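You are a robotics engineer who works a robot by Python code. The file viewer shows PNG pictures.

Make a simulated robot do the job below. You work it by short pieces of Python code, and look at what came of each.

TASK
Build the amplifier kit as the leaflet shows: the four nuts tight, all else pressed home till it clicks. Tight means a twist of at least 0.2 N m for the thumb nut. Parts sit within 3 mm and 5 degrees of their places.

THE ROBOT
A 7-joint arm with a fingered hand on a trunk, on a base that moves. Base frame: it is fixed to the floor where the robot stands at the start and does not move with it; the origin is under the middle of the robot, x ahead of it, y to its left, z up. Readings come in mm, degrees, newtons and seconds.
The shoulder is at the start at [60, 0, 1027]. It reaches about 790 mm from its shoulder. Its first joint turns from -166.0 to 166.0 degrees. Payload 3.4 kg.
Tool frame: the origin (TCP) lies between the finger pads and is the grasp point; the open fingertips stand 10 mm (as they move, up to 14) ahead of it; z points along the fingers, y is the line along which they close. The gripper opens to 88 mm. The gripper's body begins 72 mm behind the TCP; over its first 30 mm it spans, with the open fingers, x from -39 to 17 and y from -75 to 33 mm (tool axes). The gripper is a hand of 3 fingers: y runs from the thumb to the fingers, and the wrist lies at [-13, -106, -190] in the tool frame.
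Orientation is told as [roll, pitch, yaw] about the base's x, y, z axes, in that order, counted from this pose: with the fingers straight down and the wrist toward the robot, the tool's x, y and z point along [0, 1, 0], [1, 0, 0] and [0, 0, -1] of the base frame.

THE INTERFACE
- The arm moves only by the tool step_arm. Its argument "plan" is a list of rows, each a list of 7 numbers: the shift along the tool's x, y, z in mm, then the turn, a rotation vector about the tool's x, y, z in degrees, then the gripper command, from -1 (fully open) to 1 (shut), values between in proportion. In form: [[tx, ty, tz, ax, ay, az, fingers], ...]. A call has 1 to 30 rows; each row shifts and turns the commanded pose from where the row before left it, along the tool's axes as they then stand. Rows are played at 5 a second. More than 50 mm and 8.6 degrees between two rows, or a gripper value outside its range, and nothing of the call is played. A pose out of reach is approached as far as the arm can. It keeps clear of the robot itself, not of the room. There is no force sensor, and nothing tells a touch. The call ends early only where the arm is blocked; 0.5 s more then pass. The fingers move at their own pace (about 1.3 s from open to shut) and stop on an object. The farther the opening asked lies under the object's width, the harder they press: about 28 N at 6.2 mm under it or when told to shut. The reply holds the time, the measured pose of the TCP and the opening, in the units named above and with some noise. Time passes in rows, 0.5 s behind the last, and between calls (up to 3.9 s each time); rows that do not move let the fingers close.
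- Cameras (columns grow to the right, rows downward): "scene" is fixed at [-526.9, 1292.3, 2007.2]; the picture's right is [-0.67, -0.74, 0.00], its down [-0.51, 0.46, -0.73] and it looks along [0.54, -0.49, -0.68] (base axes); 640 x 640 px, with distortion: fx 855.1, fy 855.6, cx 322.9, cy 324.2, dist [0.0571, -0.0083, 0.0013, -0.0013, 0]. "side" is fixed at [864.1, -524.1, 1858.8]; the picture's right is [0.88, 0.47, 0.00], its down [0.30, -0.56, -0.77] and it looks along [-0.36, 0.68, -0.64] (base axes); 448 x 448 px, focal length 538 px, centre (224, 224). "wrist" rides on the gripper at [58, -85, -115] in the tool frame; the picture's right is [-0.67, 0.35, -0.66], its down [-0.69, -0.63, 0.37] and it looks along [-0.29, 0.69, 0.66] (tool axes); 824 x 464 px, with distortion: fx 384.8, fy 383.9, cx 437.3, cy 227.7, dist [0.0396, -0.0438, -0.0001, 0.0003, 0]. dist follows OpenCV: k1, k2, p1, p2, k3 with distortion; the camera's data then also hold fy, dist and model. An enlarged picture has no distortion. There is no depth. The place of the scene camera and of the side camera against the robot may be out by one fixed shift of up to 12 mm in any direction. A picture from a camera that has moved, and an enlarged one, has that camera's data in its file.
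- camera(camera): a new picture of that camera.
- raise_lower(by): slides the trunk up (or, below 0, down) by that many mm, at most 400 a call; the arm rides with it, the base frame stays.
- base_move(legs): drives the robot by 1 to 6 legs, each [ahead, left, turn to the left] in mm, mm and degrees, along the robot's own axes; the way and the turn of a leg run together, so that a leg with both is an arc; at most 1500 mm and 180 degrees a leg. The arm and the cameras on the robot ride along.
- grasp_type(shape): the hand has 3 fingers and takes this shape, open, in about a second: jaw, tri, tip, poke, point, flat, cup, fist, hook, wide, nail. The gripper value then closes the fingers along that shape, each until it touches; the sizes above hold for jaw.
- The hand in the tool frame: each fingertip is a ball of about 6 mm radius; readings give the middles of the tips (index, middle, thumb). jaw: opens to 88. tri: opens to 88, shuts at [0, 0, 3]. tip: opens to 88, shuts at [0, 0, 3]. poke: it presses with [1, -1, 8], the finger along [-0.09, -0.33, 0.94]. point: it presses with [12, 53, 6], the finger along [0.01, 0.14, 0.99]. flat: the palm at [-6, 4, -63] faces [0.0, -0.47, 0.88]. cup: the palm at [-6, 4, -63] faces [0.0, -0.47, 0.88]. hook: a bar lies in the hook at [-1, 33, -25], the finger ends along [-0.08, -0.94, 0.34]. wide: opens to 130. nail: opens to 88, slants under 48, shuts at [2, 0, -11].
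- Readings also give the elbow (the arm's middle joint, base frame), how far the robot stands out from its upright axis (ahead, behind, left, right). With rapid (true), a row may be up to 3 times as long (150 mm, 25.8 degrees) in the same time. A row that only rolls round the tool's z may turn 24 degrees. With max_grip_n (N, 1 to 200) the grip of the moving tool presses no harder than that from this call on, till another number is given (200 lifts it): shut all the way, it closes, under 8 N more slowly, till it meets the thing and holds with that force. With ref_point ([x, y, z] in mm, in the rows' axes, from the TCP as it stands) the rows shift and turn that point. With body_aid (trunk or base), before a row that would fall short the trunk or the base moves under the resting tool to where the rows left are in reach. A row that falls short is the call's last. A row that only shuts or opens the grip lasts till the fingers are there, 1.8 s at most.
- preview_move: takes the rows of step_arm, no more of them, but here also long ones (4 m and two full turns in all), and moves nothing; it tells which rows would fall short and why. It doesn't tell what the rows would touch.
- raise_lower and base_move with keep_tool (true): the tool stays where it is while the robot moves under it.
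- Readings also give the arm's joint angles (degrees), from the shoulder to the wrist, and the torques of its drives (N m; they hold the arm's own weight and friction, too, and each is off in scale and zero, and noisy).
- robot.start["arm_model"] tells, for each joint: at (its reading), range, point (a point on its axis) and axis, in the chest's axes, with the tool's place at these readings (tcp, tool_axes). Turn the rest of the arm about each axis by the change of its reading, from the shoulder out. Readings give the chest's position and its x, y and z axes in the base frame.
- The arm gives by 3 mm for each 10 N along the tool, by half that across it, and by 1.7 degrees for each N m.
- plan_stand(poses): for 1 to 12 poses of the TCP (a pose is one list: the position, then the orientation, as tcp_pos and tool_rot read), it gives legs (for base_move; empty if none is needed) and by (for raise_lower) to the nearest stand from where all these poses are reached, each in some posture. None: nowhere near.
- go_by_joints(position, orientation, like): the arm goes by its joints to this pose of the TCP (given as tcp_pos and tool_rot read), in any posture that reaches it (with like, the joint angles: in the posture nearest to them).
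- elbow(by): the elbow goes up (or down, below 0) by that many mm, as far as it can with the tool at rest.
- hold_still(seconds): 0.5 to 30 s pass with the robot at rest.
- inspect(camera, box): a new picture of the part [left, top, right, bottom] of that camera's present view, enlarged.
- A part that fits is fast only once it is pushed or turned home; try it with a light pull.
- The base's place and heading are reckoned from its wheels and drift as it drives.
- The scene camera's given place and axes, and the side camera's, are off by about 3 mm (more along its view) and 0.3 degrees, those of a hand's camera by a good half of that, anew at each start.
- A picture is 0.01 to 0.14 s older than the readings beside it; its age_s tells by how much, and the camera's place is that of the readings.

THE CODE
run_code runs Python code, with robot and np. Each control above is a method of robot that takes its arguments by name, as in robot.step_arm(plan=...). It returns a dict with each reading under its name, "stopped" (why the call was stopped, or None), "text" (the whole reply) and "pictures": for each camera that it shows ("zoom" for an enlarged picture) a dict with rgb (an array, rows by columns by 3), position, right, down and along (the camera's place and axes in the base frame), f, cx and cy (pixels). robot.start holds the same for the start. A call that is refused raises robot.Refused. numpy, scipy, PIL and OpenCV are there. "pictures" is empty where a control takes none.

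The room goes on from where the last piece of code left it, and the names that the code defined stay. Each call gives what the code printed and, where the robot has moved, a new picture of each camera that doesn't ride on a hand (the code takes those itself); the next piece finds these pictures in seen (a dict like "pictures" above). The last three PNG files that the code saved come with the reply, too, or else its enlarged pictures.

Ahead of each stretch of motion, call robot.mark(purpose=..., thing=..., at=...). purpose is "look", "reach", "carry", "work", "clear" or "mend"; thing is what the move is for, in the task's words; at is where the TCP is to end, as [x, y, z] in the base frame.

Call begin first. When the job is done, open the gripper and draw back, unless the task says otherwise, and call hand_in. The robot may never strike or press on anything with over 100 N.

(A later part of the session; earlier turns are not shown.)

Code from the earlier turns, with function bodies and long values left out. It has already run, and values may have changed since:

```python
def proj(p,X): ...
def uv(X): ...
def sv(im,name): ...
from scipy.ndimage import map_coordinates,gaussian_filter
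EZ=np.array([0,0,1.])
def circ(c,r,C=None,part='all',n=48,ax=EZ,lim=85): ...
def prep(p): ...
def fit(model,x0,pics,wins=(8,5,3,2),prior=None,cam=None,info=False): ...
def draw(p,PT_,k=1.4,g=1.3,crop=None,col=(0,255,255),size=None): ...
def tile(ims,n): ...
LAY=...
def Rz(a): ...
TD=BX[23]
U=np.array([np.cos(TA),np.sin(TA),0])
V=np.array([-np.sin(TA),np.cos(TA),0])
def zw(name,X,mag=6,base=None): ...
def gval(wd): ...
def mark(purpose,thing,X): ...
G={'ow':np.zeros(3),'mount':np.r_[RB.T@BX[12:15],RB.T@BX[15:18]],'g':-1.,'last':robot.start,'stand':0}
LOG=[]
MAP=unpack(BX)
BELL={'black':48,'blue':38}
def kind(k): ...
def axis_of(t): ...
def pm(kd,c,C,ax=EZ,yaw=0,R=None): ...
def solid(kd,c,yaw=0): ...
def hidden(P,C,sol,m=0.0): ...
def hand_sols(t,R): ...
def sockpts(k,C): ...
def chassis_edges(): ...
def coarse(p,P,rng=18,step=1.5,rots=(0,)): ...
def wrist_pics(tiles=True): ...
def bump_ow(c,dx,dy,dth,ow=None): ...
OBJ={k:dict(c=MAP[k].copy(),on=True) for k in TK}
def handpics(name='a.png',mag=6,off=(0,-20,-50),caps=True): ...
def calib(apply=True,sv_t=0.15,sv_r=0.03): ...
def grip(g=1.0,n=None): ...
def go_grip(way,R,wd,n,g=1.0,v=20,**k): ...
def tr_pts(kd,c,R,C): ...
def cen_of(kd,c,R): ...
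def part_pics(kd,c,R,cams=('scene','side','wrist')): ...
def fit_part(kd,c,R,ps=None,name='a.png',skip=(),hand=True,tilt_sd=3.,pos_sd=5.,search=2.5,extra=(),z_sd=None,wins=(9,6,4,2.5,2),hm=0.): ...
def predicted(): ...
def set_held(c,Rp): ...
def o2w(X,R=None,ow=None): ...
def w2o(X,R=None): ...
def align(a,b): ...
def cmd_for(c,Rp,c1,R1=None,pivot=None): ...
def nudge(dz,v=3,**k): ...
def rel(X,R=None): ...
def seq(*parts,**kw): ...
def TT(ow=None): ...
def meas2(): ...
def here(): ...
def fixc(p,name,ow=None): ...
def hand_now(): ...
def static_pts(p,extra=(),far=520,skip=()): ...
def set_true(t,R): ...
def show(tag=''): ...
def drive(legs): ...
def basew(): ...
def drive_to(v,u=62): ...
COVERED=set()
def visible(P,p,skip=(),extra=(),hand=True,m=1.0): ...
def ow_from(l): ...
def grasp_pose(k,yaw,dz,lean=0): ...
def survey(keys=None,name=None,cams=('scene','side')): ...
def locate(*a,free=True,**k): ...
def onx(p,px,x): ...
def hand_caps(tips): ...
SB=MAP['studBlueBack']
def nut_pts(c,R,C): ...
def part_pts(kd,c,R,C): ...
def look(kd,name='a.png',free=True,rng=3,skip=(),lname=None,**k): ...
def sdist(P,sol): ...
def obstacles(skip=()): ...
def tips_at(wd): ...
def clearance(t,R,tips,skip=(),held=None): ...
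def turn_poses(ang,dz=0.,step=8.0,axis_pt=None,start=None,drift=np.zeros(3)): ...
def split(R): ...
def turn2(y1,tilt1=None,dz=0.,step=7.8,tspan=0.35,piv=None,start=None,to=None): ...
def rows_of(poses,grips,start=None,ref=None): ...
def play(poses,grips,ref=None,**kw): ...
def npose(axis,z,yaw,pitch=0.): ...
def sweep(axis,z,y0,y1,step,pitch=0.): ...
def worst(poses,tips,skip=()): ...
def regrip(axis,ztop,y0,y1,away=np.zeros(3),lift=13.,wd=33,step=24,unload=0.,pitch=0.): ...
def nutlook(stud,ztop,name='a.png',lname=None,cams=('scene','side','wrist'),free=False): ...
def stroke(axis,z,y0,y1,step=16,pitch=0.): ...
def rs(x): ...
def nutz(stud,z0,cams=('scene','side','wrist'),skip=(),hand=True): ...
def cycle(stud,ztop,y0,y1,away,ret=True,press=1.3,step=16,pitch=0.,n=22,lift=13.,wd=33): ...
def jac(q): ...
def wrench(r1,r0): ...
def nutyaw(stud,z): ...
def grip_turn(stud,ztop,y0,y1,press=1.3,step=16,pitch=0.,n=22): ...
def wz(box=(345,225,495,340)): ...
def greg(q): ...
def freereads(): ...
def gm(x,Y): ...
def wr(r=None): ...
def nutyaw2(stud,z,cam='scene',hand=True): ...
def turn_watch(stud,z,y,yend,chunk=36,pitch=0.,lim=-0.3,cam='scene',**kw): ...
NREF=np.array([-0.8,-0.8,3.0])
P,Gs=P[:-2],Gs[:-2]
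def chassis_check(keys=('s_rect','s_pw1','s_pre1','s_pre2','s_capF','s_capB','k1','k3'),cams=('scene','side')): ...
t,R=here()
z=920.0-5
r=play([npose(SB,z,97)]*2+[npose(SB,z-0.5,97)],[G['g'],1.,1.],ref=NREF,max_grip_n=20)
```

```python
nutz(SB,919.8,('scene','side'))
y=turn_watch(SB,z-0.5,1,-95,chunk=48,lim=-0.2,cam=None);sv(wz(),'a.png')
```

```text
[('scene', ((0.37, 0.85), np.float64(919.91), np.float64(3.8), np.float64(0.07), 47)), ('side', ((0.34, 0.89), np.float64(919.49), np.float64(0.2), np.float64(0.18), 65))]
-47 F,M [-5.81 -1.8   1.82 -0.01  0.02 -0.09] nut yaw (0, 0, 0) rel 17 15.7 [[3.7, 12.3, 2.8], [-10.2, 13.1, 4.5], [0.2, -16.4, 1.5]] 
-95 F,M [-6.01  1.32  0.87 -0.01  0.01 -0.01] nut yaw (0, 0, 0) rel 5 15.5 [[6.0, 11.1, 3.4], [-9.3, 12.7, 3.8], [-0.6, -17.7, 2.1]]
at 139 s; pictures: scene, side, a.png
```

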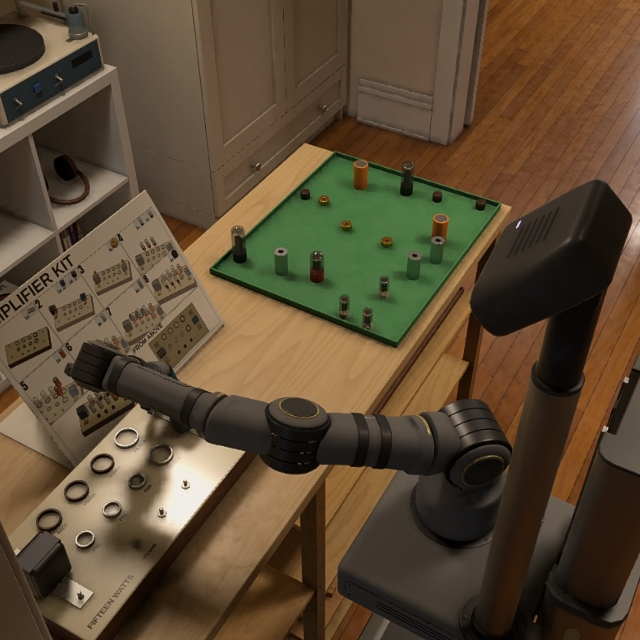

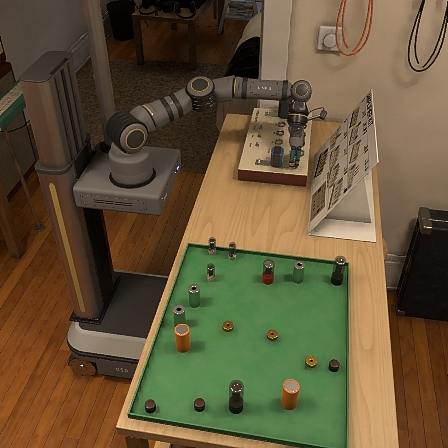

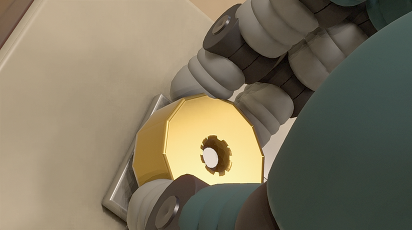

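```python
P,Gs=regrip(SB,919.5,-95,97,away=U*4);P,Gs=P[:-2],Gs[:-2]
r=play(P[:7],Gs[:7],ref=NREF);nutz(SB,919.4,('scene','side'));print(nutyaw2(SB,919.4)[:3])
p=zw('side',SB,6);sv(draw(p,circ(np.r_[SB[:2],905.1],6,n=12),crop=30,size=600,g=1.6),'b.png')
z=919.4-5
r=play(P[7:]+[npose(SB,z,97)]*2+[npose(SB,z-0.5,97)],Gs[7:]+[G['g'],1.,1.],ref=NREF,max_grip_n=20);print(wr(r),r['gripper_width'],r['fingertips'])
y=turn_watch(SB,z-0.5,97,1,chunk=32,lim=-0.2)
```

```text
[('scene', ((0.3, 0.84), np.float64(919.73), np.float64(3.9), np.float64(0.04), 69)), ('side', ((0.22, 0.87), np.float64(919.19), np.float64(1.8), np.float64(-0.02), 102))]
(np.float64(2.4), np.float64(0.56), np.float64(0.31))
[ 3.83 -0.27  0.56 -0.   -0.01  0.02] 15.2 [[3.5, 12.1, 3.2], [-9.4, 12.3, 3.0], [0.9, -17.2, 2.1]]
65 F,M [ 5.24 -4.61  0.32  0.01 -0.02 -0.07] nut yaw (np.float64(5.2), np.float64(0.65), np.float64(0.42)) rel 0.2 14.1 [[2.0, 10.8, 3.0], [-9.6, 11.0, 3.4], [0.2, -17.2, 2.4]] 
33 F,M [ 2.8  -7.71  0.26 -0.01 -0.02 -0.16] nut yaw (np.float64(16.6), np.float64(0.64), np.float64(0.39)) rel 13.6 14.0 [[2.0, 10.8, 3.0], [-10.1, 12.6, 4.4], [-4.3, -17.6, 2.2]] 
1 F,M [ 1.35 -4.    0.22 -0.    0.01 -0.14] nut yaw (np.float64(6.3), np.float64(0.59), np.float64(0.36)) rel 5.3 13.4 [[6.7, 9.1, 2.6], [-9.6, 14.4, 3.4], [-6.1, -16.1, 2.0]]
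at 148 s; pictures: scene, side, b.png, a.png
```

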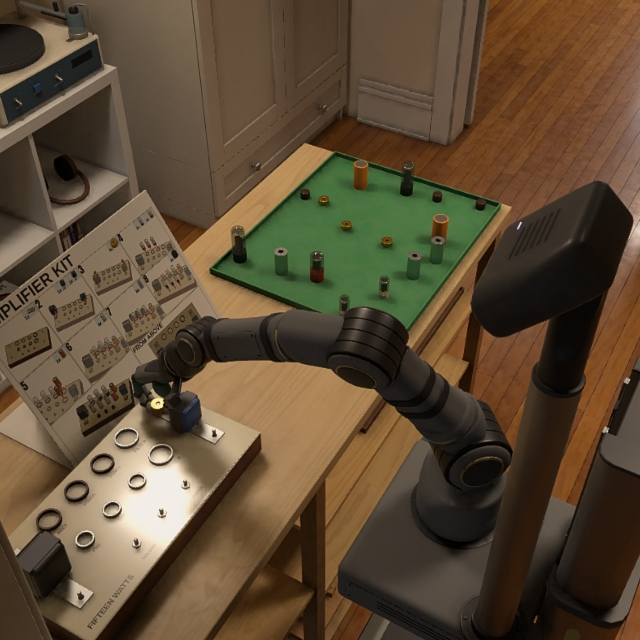

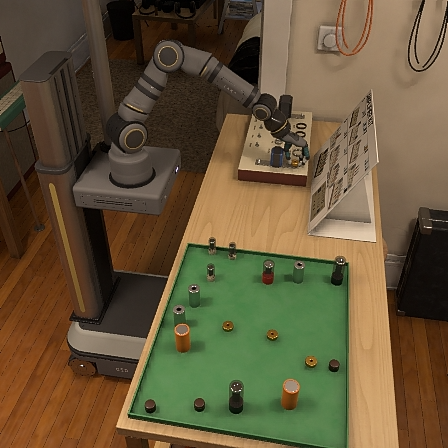

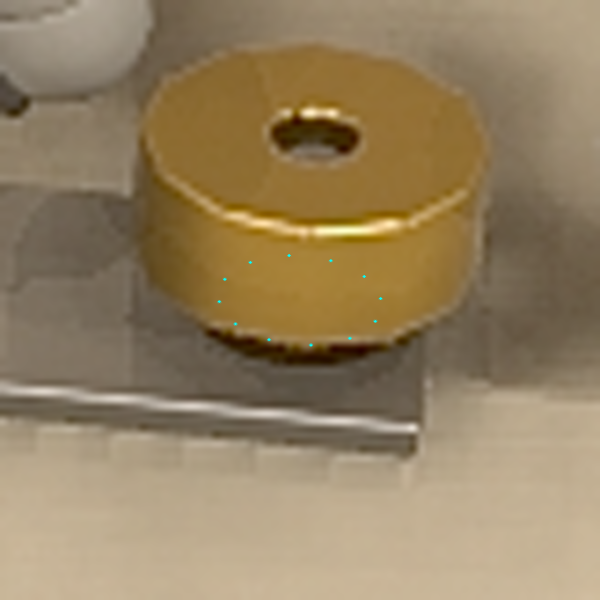

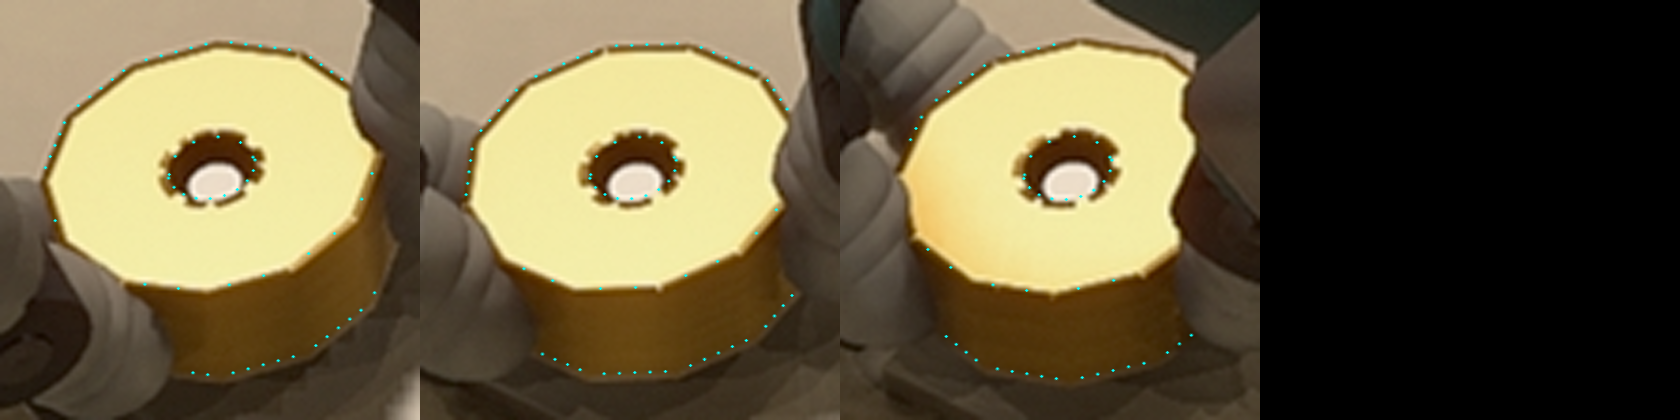

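```python
def watch2(stud,z,y,steps,pitch=0.,cams=('wrist',),**kw):
    ims=[]
    for d in steps:
        P=sweep(stud,z,y,y-d,10,pitch);y-=d;r=play(P,[1.]*len(P),ref=NREF,**kw);x=wr(r)
        o=[]
        for cam in cams:
            if cam=='wrist': locate(rng=3,extra=[solid('nut',stud+EZ*2)],name=None,free=False,quiet=True)
            ny=nutyaw2(stud,919.3,cam);o.append((cam,)+tuple(float(v) for v in ny[:3]));ims.append(ny[3])
        print(round(y),'F,M',x,'j7',r['joint torques'][6],o,r['gripper_width'],r['fingertips'],r['stopped'] or '')
        if r['stopped']: break
    sv(tile(ims,4),'a.png');return y
y=watch2(SB,z-0.5,1,[20,20],cams=('side','wrist'),max_grip_n=200)
```

```text
-19 F,M [-2.11 -7.21  0.95 -0.01  0.02 -0.35] j7 0.07 [('side', 20.2, 0.43, 0.3), ('wrist', 11.9, 0.64, 0.57)] 12.1 [[5.4, 8.7, 2.9], [-12.0, 13.9, 3.6], [-5.9, -16.4, 0.7]] 
-39 F,M [-14.31   0.37   3.23  -0.     0.02  -0.09] j7 -0.28 [('side', 27.7, 0.18, 0.12), ('wrist', 8.7, 0.49, 0.34)] 7.5 [[5.6, 2.5, 0.8], [-6.9, 10.5, 2.6], [12.2, 5.8, -6.7]]
at 150 s; pictures: scene, side, a.png
```

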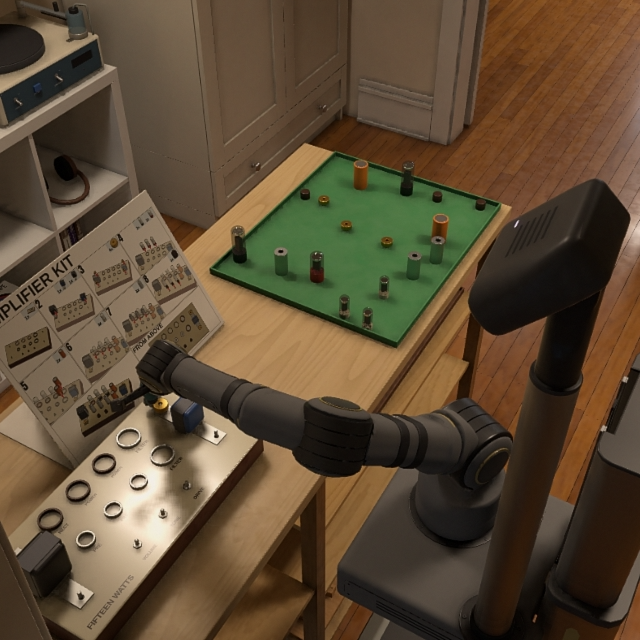

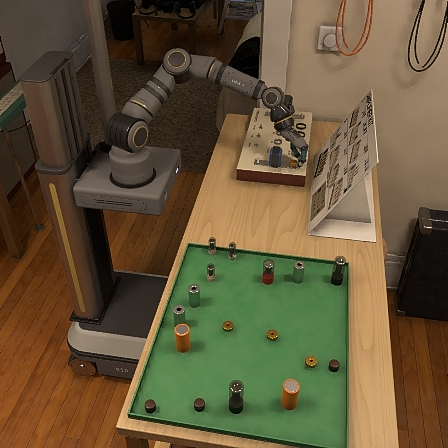

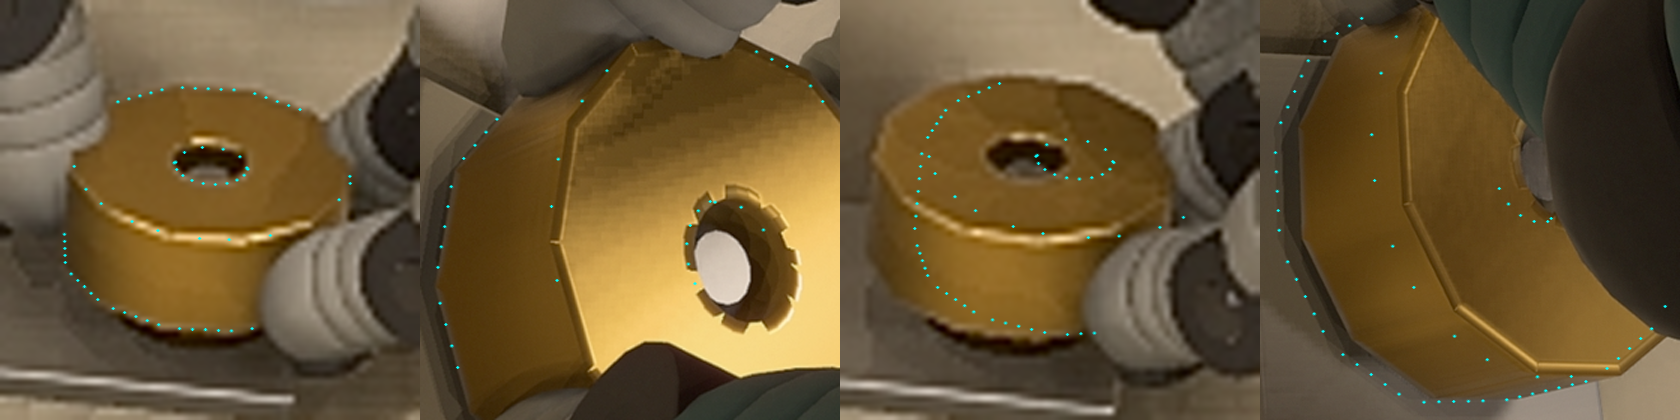

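```python
G['true']=None;tc,Rc=o2w(*G['cmd'])
mark('clear','thumb nut',tc+EZ*40)
r=seq(('g',gval(34)),dict(way=[tc+EZ*40],v=15,acc=6));show();print(wr(r))
def chassis_fit(keys=None,cams=('scene','side'),rng=10):
    keys=keys or [k for k in LAY if k not in COVERED];ps=[]
    for cam in cams:
        for X in (MAP['s_pw1']*.5+MAP['s_pre1']*.5,MAP['s_capF']*.5+MAP['s_pw2']*.5,MAP['k2']):
            p=zw(cam,X);P=[sockpts(k,p['position']) for k in keys]
            P+=[pm(kind(k),o['c'],p['position'])[pm(kind(k),o['c'],p['position'])[:,2]>o.get('zmin',0)] for k,o in OBJ.items() if o['on'] and o.get('fixed') and k not in BELL and kind(k)!='t']
            P=np.vstack(P);p['P']=P[visible(P,p,m=-0.3)]
            if len(p['P'])>8: ps.append(p)
    c=MAP['s_pre2'].copy()
    def m(x,p):
        Q=Rz(x[2]);return np.hstack([(p['P'][:,:3]-c)@Q.T+c+U*x[0]+V*x[1],p['P'][:,3:]@Q.T])
    best=None
    for du in np.arange(-rng,rng+.1,2.5) if rng else [0]:
        for th in ((-1,0,1) if rng else (0,)):
            x,st=fit(m,[du,0,th],ps,wins=(8,4,2))
            if best is None or st[1]>best[1][1]: best=(x,st)
    x,st=fit(m,best[0],ps,wins=(3,2));print('chassis shift u,v,yaw',x,st)
    sv(tile([draw(p,m(x,p),size=500) for p in ps],3),'ch.png');return x,c
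def chassis_apply(x,c):
    Q=Rz(x[2]);f=lambda X:Q@(X-c)+c+U*x[0]+V*x[1]
    for k in LAY: MAP[k]=f(MAP[k])
    for k,o in OBJ.items():
        if o.get('fixed'):
            o['c']=f(o['c'])
            if 'yaw' in o:o['yaw']+=x[2]
    G['cyaw']=G.get('cyaw',0)+x[2]
OBJ['blue']['fixed']=OBJ['black']['fixed']=True
x,c=chassis_fit(rng=5)
```

```text
t 153.1 tcp uv [636.34 704.09 955.85] rpy [ -0.08  -0.03 -38.72] meas-cmd [-0.74  1.02 -1.05] [-0.08 -0.    0.28] open 35.1 tips [[4.8, 23.8, 3.2], [-9.1, 23.3, 2.9], [-0.2, -24.2, 2.6]] 
[ 0.18 -0.02 -0.31  0.    0.02 -0.01]
chassis shift u,v,yaw [-1.71 -0.87 -0.67] (0.44, 0.81)
at 153 s; pictures: scene, side, ch.png
```

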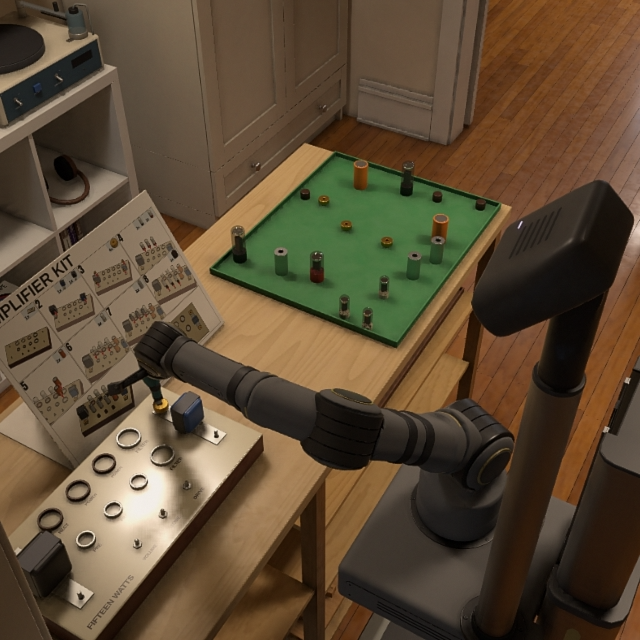

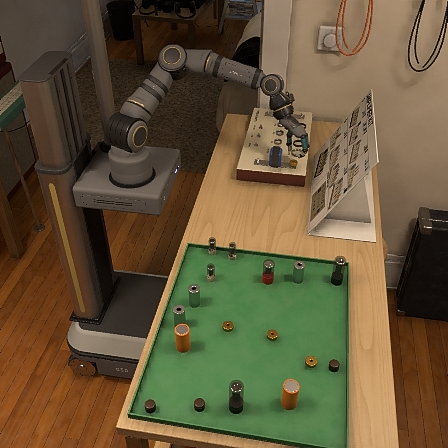

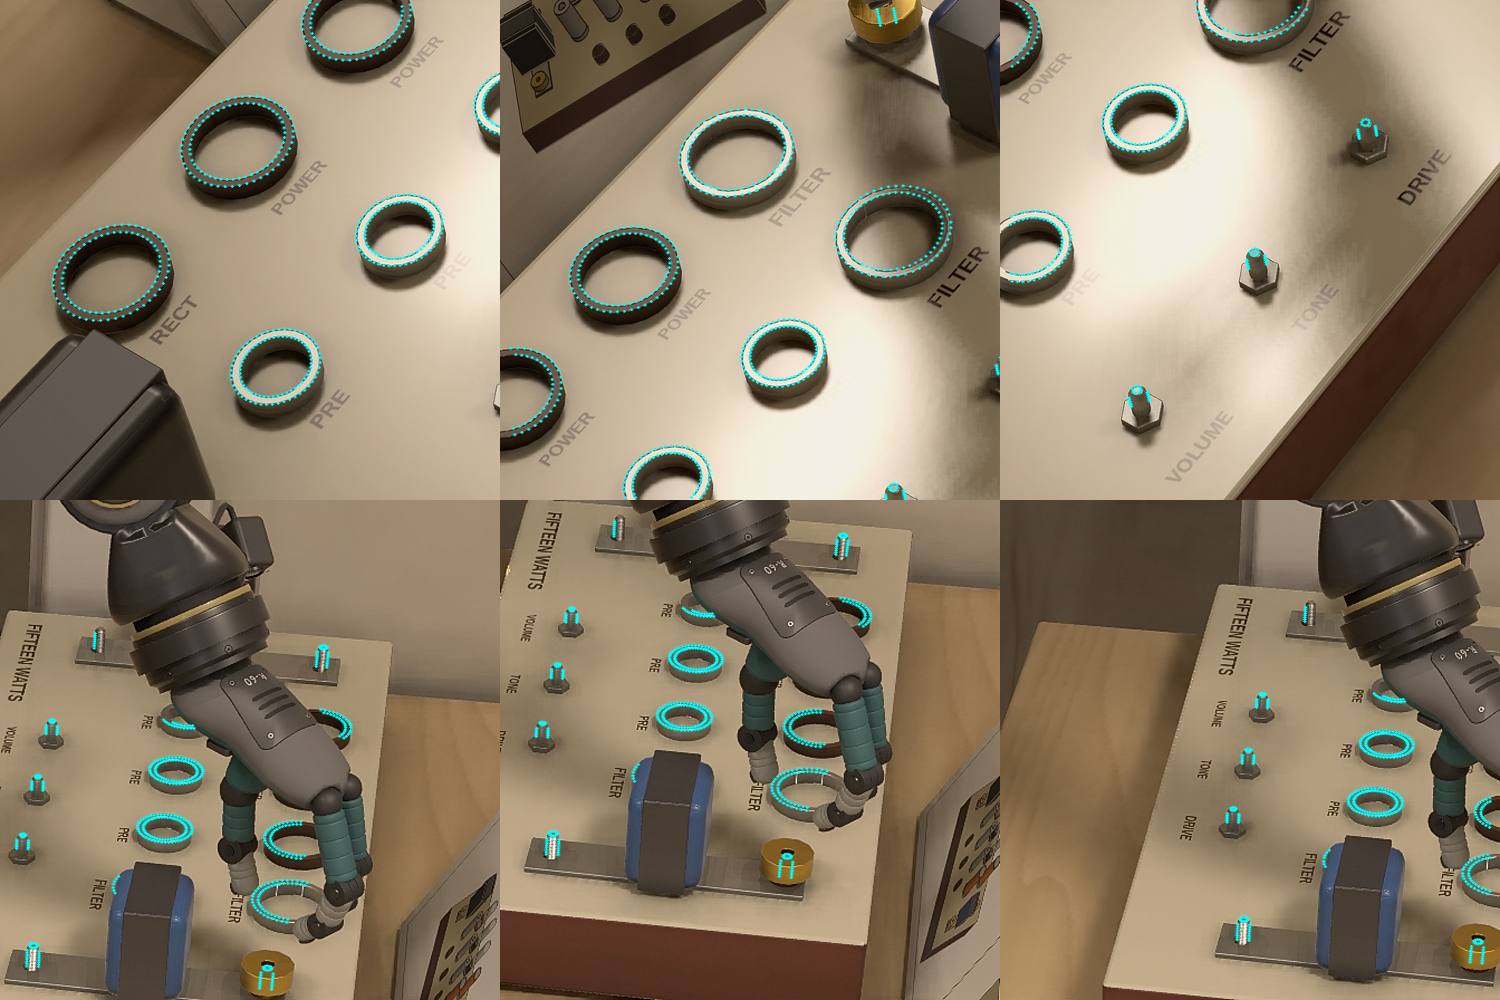

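```python
chassis_apply(x,c);SB=MAP['studBlueBack'];SF=MAP['studBlueFront'];print(uv(SB),uv(SF))
ims=[]
for cam in('scene','side'):
    y=nutyaw2(SB,919.3,cam);print(cam,y[:3]);ims.append(y[3])
nutz(SB,919.3,('scene','side'))
c0=OBJ['blue']['c'];cc,RR=fit_part('blue',c0,Rz(OBJ['blue']['yaw']),ps=part_pics('blue',c0,Rz(TD),('scene','side')),skip=('blue',),search=1,tilt_sd=0.5,name='b.png',extra=[solid('nut',SB+EZ*2)]);print(uv(c0),OBJ['blue']['yaw']-TD)
sv(tile(ims,2),'a.png')
print([(r['time'],wr(r)[5].round(2)) for r,m,cm,ow in LOG[-12:]])
```

```text
[631.93 701.36 917.32] [517.94 702.7  917.32]
scene (np.float64(12.9), np.float64(0.56), np.float64(0.32))
side (np.float64(11.1), np.float64(0.47), np.float64(0.3))
[('scene', ((0.28, 0.86), np.float64(919.42), np.float64(10.2), np.float64(0.01), 63)), ('side', ((0.23, 0.96), np.float64(919.59), np.float64(11.1), np.float64(-0.07), 102))]
part blue uv [573.86 702.55 905.16] lean to u,v (deg) [-0.08 -0.52] yaw -1.24 (0.38, 0.82) sd [0.08 0.07 0.09 0.11 0.11 0.1 ] [('scene', 150), ('side', 156)]
[574.92 701.85 905.1 ] -1.704020223426106
[(135.0, np.float64(-0.07)), (136.0, np.float64(-0.06)), (137.3, np.float64(-0.09)), (138.8, np.float64(-0.01)), (141.6, np.float64(0.06)), (144.9, np.float64(0.02)), (146.1, np.float64(-0.07)), (147.1, np.float64(-0.16)), (148.2, np.float64(-0.14)), (149.2, np.float64(-0.35)), (150.2, np.float64(-0.09)), (153.1, np.float64(-0.01))]
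at 153 s; pictures: b.png, a.png
```

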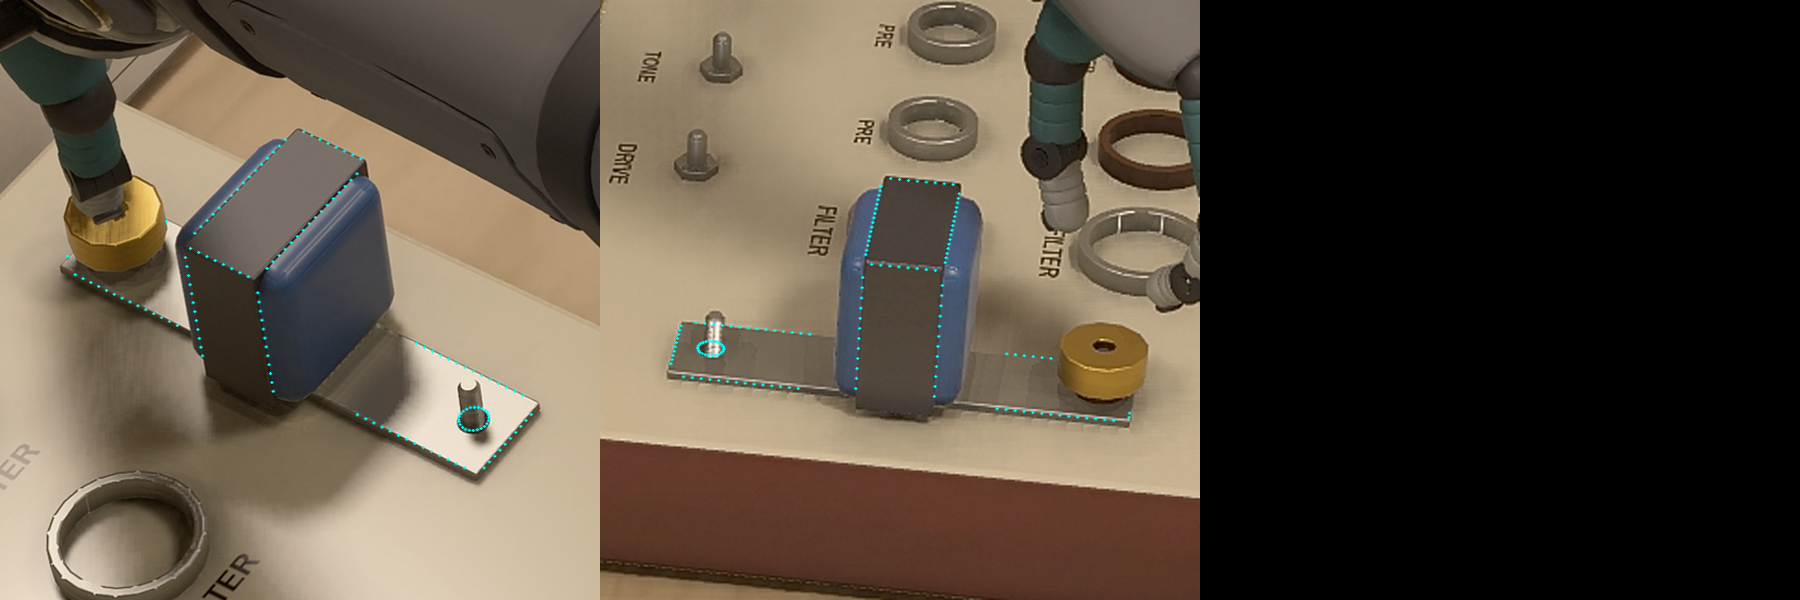

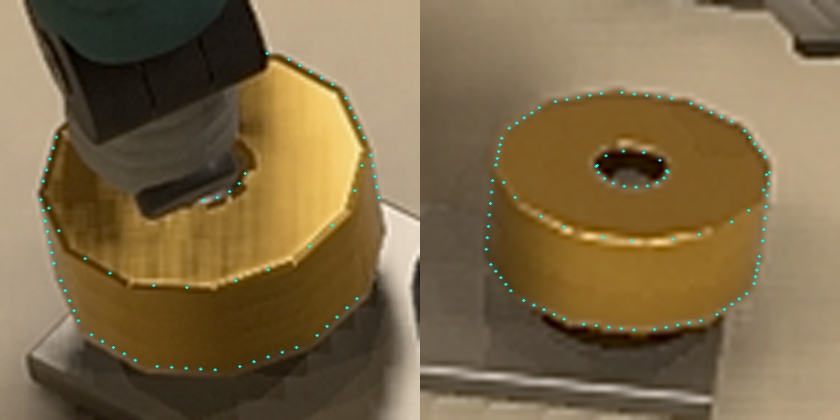

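```python
OBJ['blue'].update(c=np.r_[cc[:2],905.1],yaw=np.degrees(np.arctan2(RR[1,0],RR[0,0])))
locate(rng=3,extra=[solid('nut',SB+EZ*2)],name='loc.png',free=False)
z=919.4-5;mark('work','thumb nut',SB+EZ*0)
P=[npose(SB,z+25,-39),npose(SB,z+12,-39),npose(SB,z+4,-39),npose(SB,z,-39),npose(SB,z,-39),npose(SB,z,-39)]
r=play(P,[gval(34)]*5+[1.],ref=NREF,max_grip_n=200);print(wr(r),r['gripper_width'],r['fingertips'])
ims=[wz()];y=-39
for d in (12,12):
    P=sweep(SB,z,y,y-d,6);y-=d;r=play(P,[1.]*len(P),ref=NREF);x=wr(r);print(y,x,r['gripper_width'],r['fingertips']);ims.append(wz())
    if x[5]<-0.36 or np.hypot(*x[:2])>10: break
sv(tile(ims,3),'a.png')
```

```text
locate: tcp uv [636.04 704.72 954.43] rpy [  0.07  -0.49 -38.81] shift [-0.3   0.63 -1.42] rot [-0.02 -0.49 -0.09] (0.64, 0.66) n 229 sd [0.07 0.08 0.12] ('true-cmd', array([-1.05,  1.64, -2.47]))
[-0.63 -0.98  0.09 -0.    0.01 -0.01] 18.1 [[5.4, 15.3, 2.7], [-9.5, 14.4, 2.2], [0.9, -15.1, 2.8]]
-51 [ 0.34 -2.57  0.84 -0.01  0.02 -0.04] 15.2 [[6.5, 13.3, 3.3], [-9.5, 14.4, 2.2], [-2.0, -14.5, 2.4]]
-63 [-3.5  -4.23  0.93  0.01  0.02 -0.15] 14.3 [[7.9, 11.0, 2.6], [-9.5, 14.4, 2.2], [-3.9, -14.6, 1.7]]
at 158 s; pictures: scene, side, loc.png, a.png
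```

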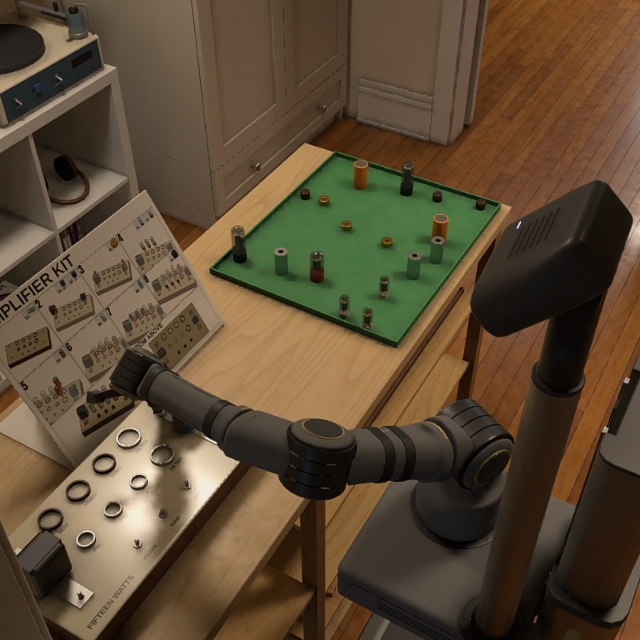

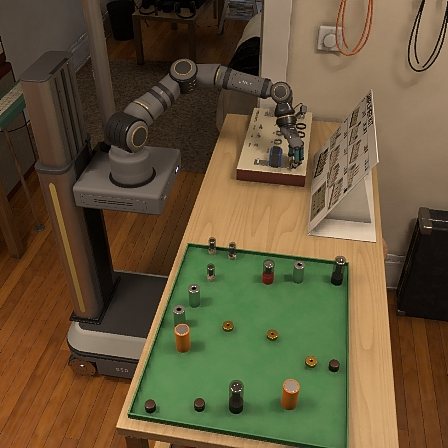

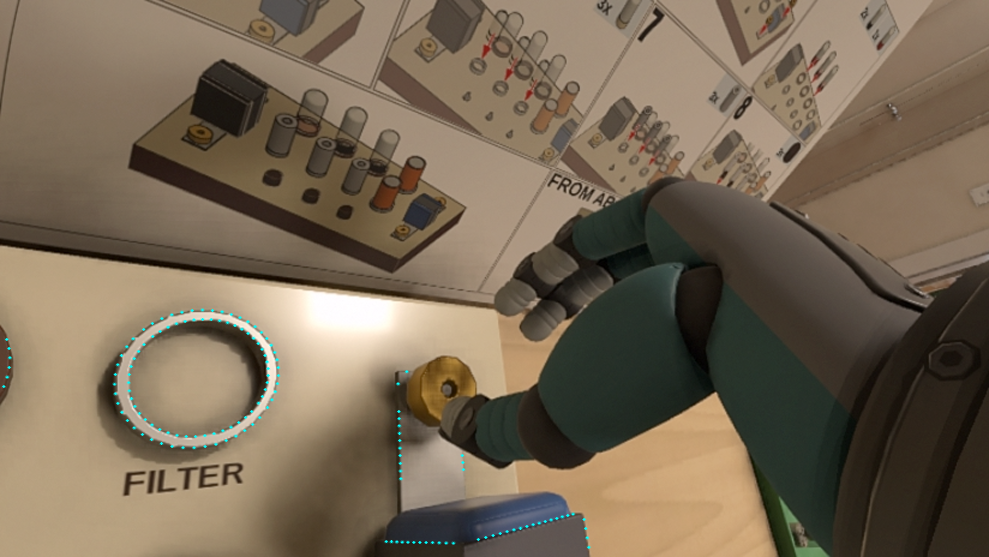

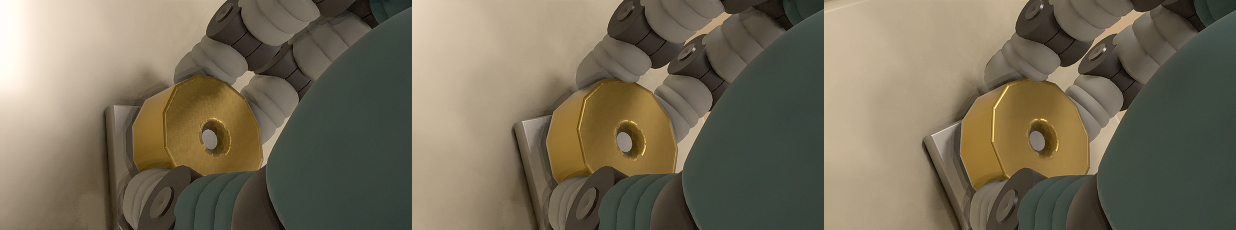

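```python
def nutyaw3(stud,z,cam='wrist'):
    c0=np.r_[stud[:2],z];p=zw(cam,c0-EZ*3,6 if cam!='wrist' else 4);k=p['f']/np.linalg.norm(c0-p['position'])
    f=gaussian_filter(prep(p),(0.08*k,0.08*k,0));gy,gx=np.gradient(f,axis=(0,1));H,Wd=f.shape[:2];best=(-1,);sc=[]
    sh=np.arange(-2.5,2.51,0.12)*k if cam=='wrist' else np.arange(-0.8,.81,0.12)*k;DX,DY=np.meshgrid(sh,sh)
    for y0 in np.arange(0,30,1.5):
        P0=nut_pts(c0,Rz(TD+y0),p['position']);P0=P0[visible(P0,p,m=-0.5)&(np.linalg.norm((P0[:,:3]-c0)[:,:2],axis=1)>6)]
        a=proj(p,P0[:,:3]);t=proj(p,P0[:,:3]+0.05*P0[:,3:])-a;t/=np.linalg.norm(t,axis=1)[:,None]
        j=np.clip((a[:,0][:,None]+DX.ravel()).astype(int),0,Wd-1);i=np.clip((a[:,1][:,None]+DY.ravel()).astype(int),0,H-1)
        gn=np.linalg.norm(-t[:,1,None,None]*gx[i,j]+t[:,0,None,None]*gy[i,j],axis=2);gt=np.linalg.norm(t[:,0,None,None]*gx[i,j]+t[:,1,None,None]*gy[i,j],axis=2)
        s=(np.sqrt(gn)-np.sqrt(gt)).mean(0);m=s.argmax();sc.append(s[m])
        if s[m]>best[0]: best=(s[m],y0,np.hstack([P0[:,:3]+(DX.ravel()[m]*p['right']+DY.ravel()[m]*p['down'])/k,P0[:,3:]]))
    sc=np.array(sc);wv=(sc-sc.min())**3;ph=np.angle((wv*np.exp(2j*np.pi*np.arange(20)/20)).sum())/2/np.pi*30%30
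    return round(float(ph),1),round(float(sc.max()),3),round(float(sc.min()),3),draw(p,best[2],crop=25 if cam=='wrist' else 10,size=400,g=1.5)
def twist(stud,z,y,steps,pitch=0.,lim=-0.33,cams=('wrist',),fl=10.5,ztop=919.4,**kw):
    ims=[]
    for d in steps:
        if d:
            P=sweep(stud,z,y,y-d,8,pitch);y-=d;r=play(P,[1.]*len(P),ref=NREF,**kw)
        r=G['last'];x=wr(r);o=[]
        for cam in cams: ny=nutyaw3(stud,ztop,cam);o.append((cam,)+ny[:3]);ims.append(ny[3])
        print(round(y),'F,M',x,o,r['gripper_width'],r['fingertips'],r['stopped'] or '')
        if r['stopped'] or x[5]<lim or np.hypot(*x[:2])>fl or r['fingertips'][2][0]<-7: break
    if ims: sv(tile(ims,4),'a.png')
    return y
y=twist(SB,z,y,[0,10,10,10])
```

```text
-63 F,M [-3.5  -4.23  0.93  0.01  0.02 -0.15] [('wrist', 10.9, 0.217, 0.113)] 14.3 [[7.9, 11.0, 2.6], [-9.5, 14.4, 2.2], [-3.9, -14.6, 1.7]] 
-73 F,M [-8.98 -5.55  0.81  0.01  0.02 -0.44] [('wrist', 8.7, 0.203, 0.111)] 15.1 [[6.1, 12.1, 3.3], [-10.1, 16.2, 2.8], [-5.7, -14.0, 1.7]]
at 159 s; pictures: scene, side, a.png
```

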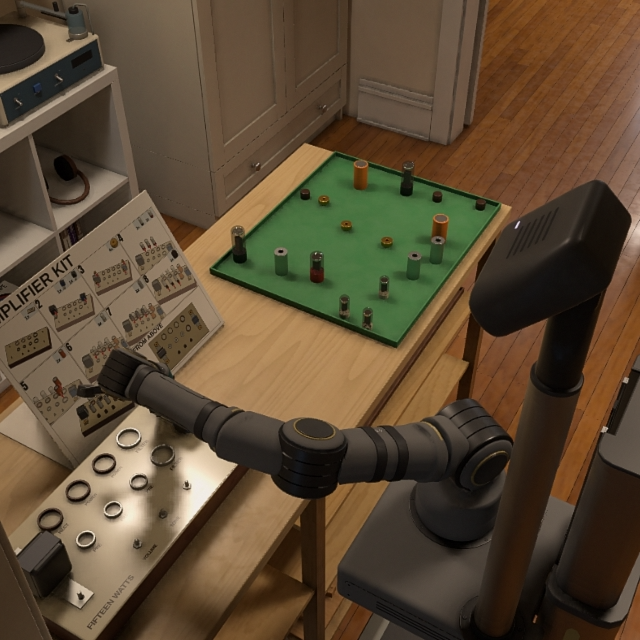

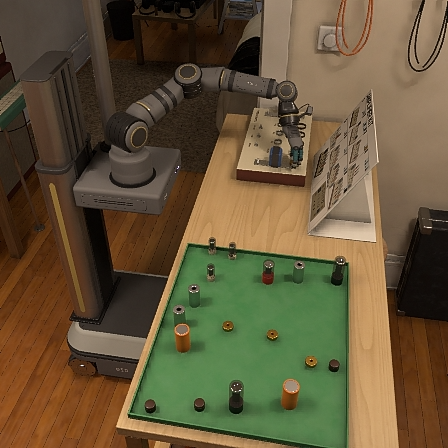

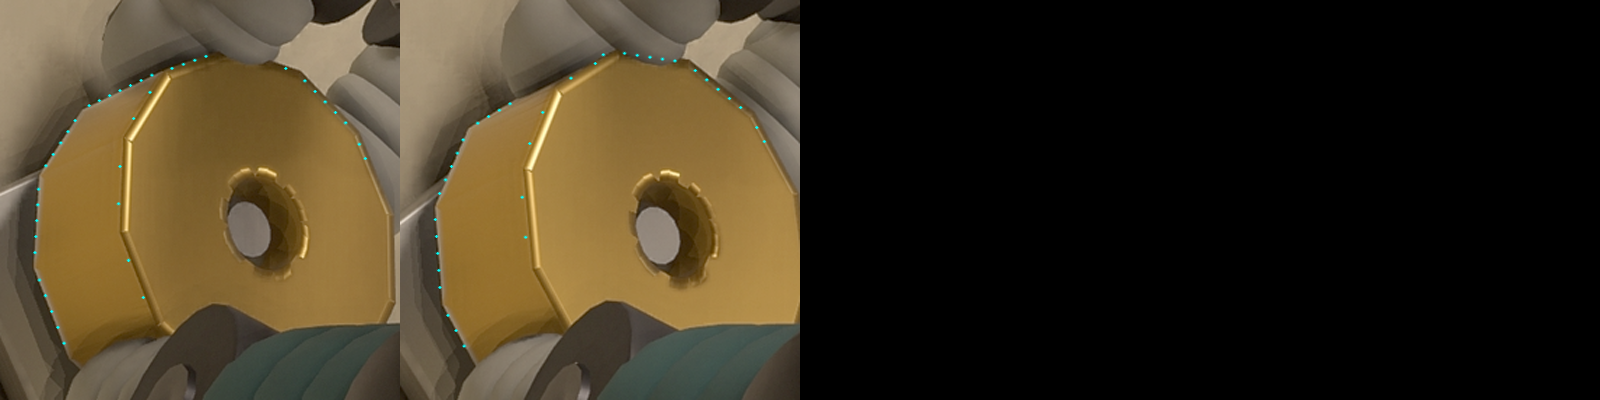

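```python
tc,Rc=o2w(*G['cmd'])
mark('clear','thumb nut',np.r_[tc[:2],990])
r=seq(('g',gval(36)),dict(way=[np.r_[tc[:2],990]],v=30,acc=8));show()
OBJ['nutBB']=dict(c=np.r_[SB[:2],919.45],on=True,fixed=True);COVERED.add('studBlueBack');del OBJ['nut4']
x,c=chassis_fit(rng=0);print(nutyaw3(SB,919.4,'scene')[:3],nutyaw3(SB,919.4,'side')[:3])
if np.hypot(*x[:2])>0.3 or abs(x[2])>0.08: chassis_apply(x,c)
GOFF=np.array([0.8,0.8])
XG,RG=grasp_pose('nut3',-35,-2.0)
mark('reach','thumb nut',XG)
r=drive_to(550);print(basew())
r=seq(dict(way=[np.r_[XG[:2],975],XG+EZ*30],R1=RG,g=gval(40),rad=70,v=48,acc=12,rspan=(0.0,0.9),gspan=(0.3,0.8)));show();print(r['joint angles'])
p=locate(rng=8)
c,Rp=fit_part('nut',OBJ['nut3']['c'],np.eye(3),skip=('nut3',),tilt_sd=0.3,search=1,z_sd=0.3);print(uv(OBJ['nut3']['c']))
```

```text
t 161.1 tcp uv [632.31 699.46 990.21] rpy [  0.17  -0.25 -72.78] meas-cmd [-0.62 -1.37  0.21] [-0.11 -0.28  0.22] open 37.1 tips [[4.8, 23.7, 3.0], [-9.4, 23.8, 3.1], [0.2, -24.7, 2.0]] 
chassis shift u,v,yaw [ 0.    0.01 -0.01] (0.46, 0.82)
(10.5, 0.277, 0.188) (10.2, 0.247, 0.188)
[ 63.86 550.8   -0.05]
 t 166.8 tcp uv [530.66  48.12 901.47] rpy [  0.15  -0.51 -34.81] meas-cmd [ 3.87 -2.6   2.23] [-0.   -0.53  0.19] open 40.0 tips [[5.0, 25.9, 2.8], [-10.1, 25.8, 3.1], [-1.7, -25.9, 2.8]] 
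[42.2, 61.3, -31.5, 46.8, 53.0, 46.8, -42.6]
locate: tcp uv [527.83  49.36 901.05] rpy [  0.03  -0.42 -34.95] shift [-2.83  1.25 -0.42] rot [-0.08  0.12 -0.13] (0.43, 0.9) n 551 sd [0.11 0.12 0.21] 
part nut uv [525.58  50.53 871.51] lean to u,v (deg) [-0.41  0.21] yaw -21.59 (0.38, 0.81) sd [0.06 0.06 0.09 0.29 0.27 1.15] [('scene', 92), ('side', 85), ('wrist', 81)]
[525.66  50.5  871.23]
at 167 s; pictures: scene, side, ch.png, loc.png, a.png
```

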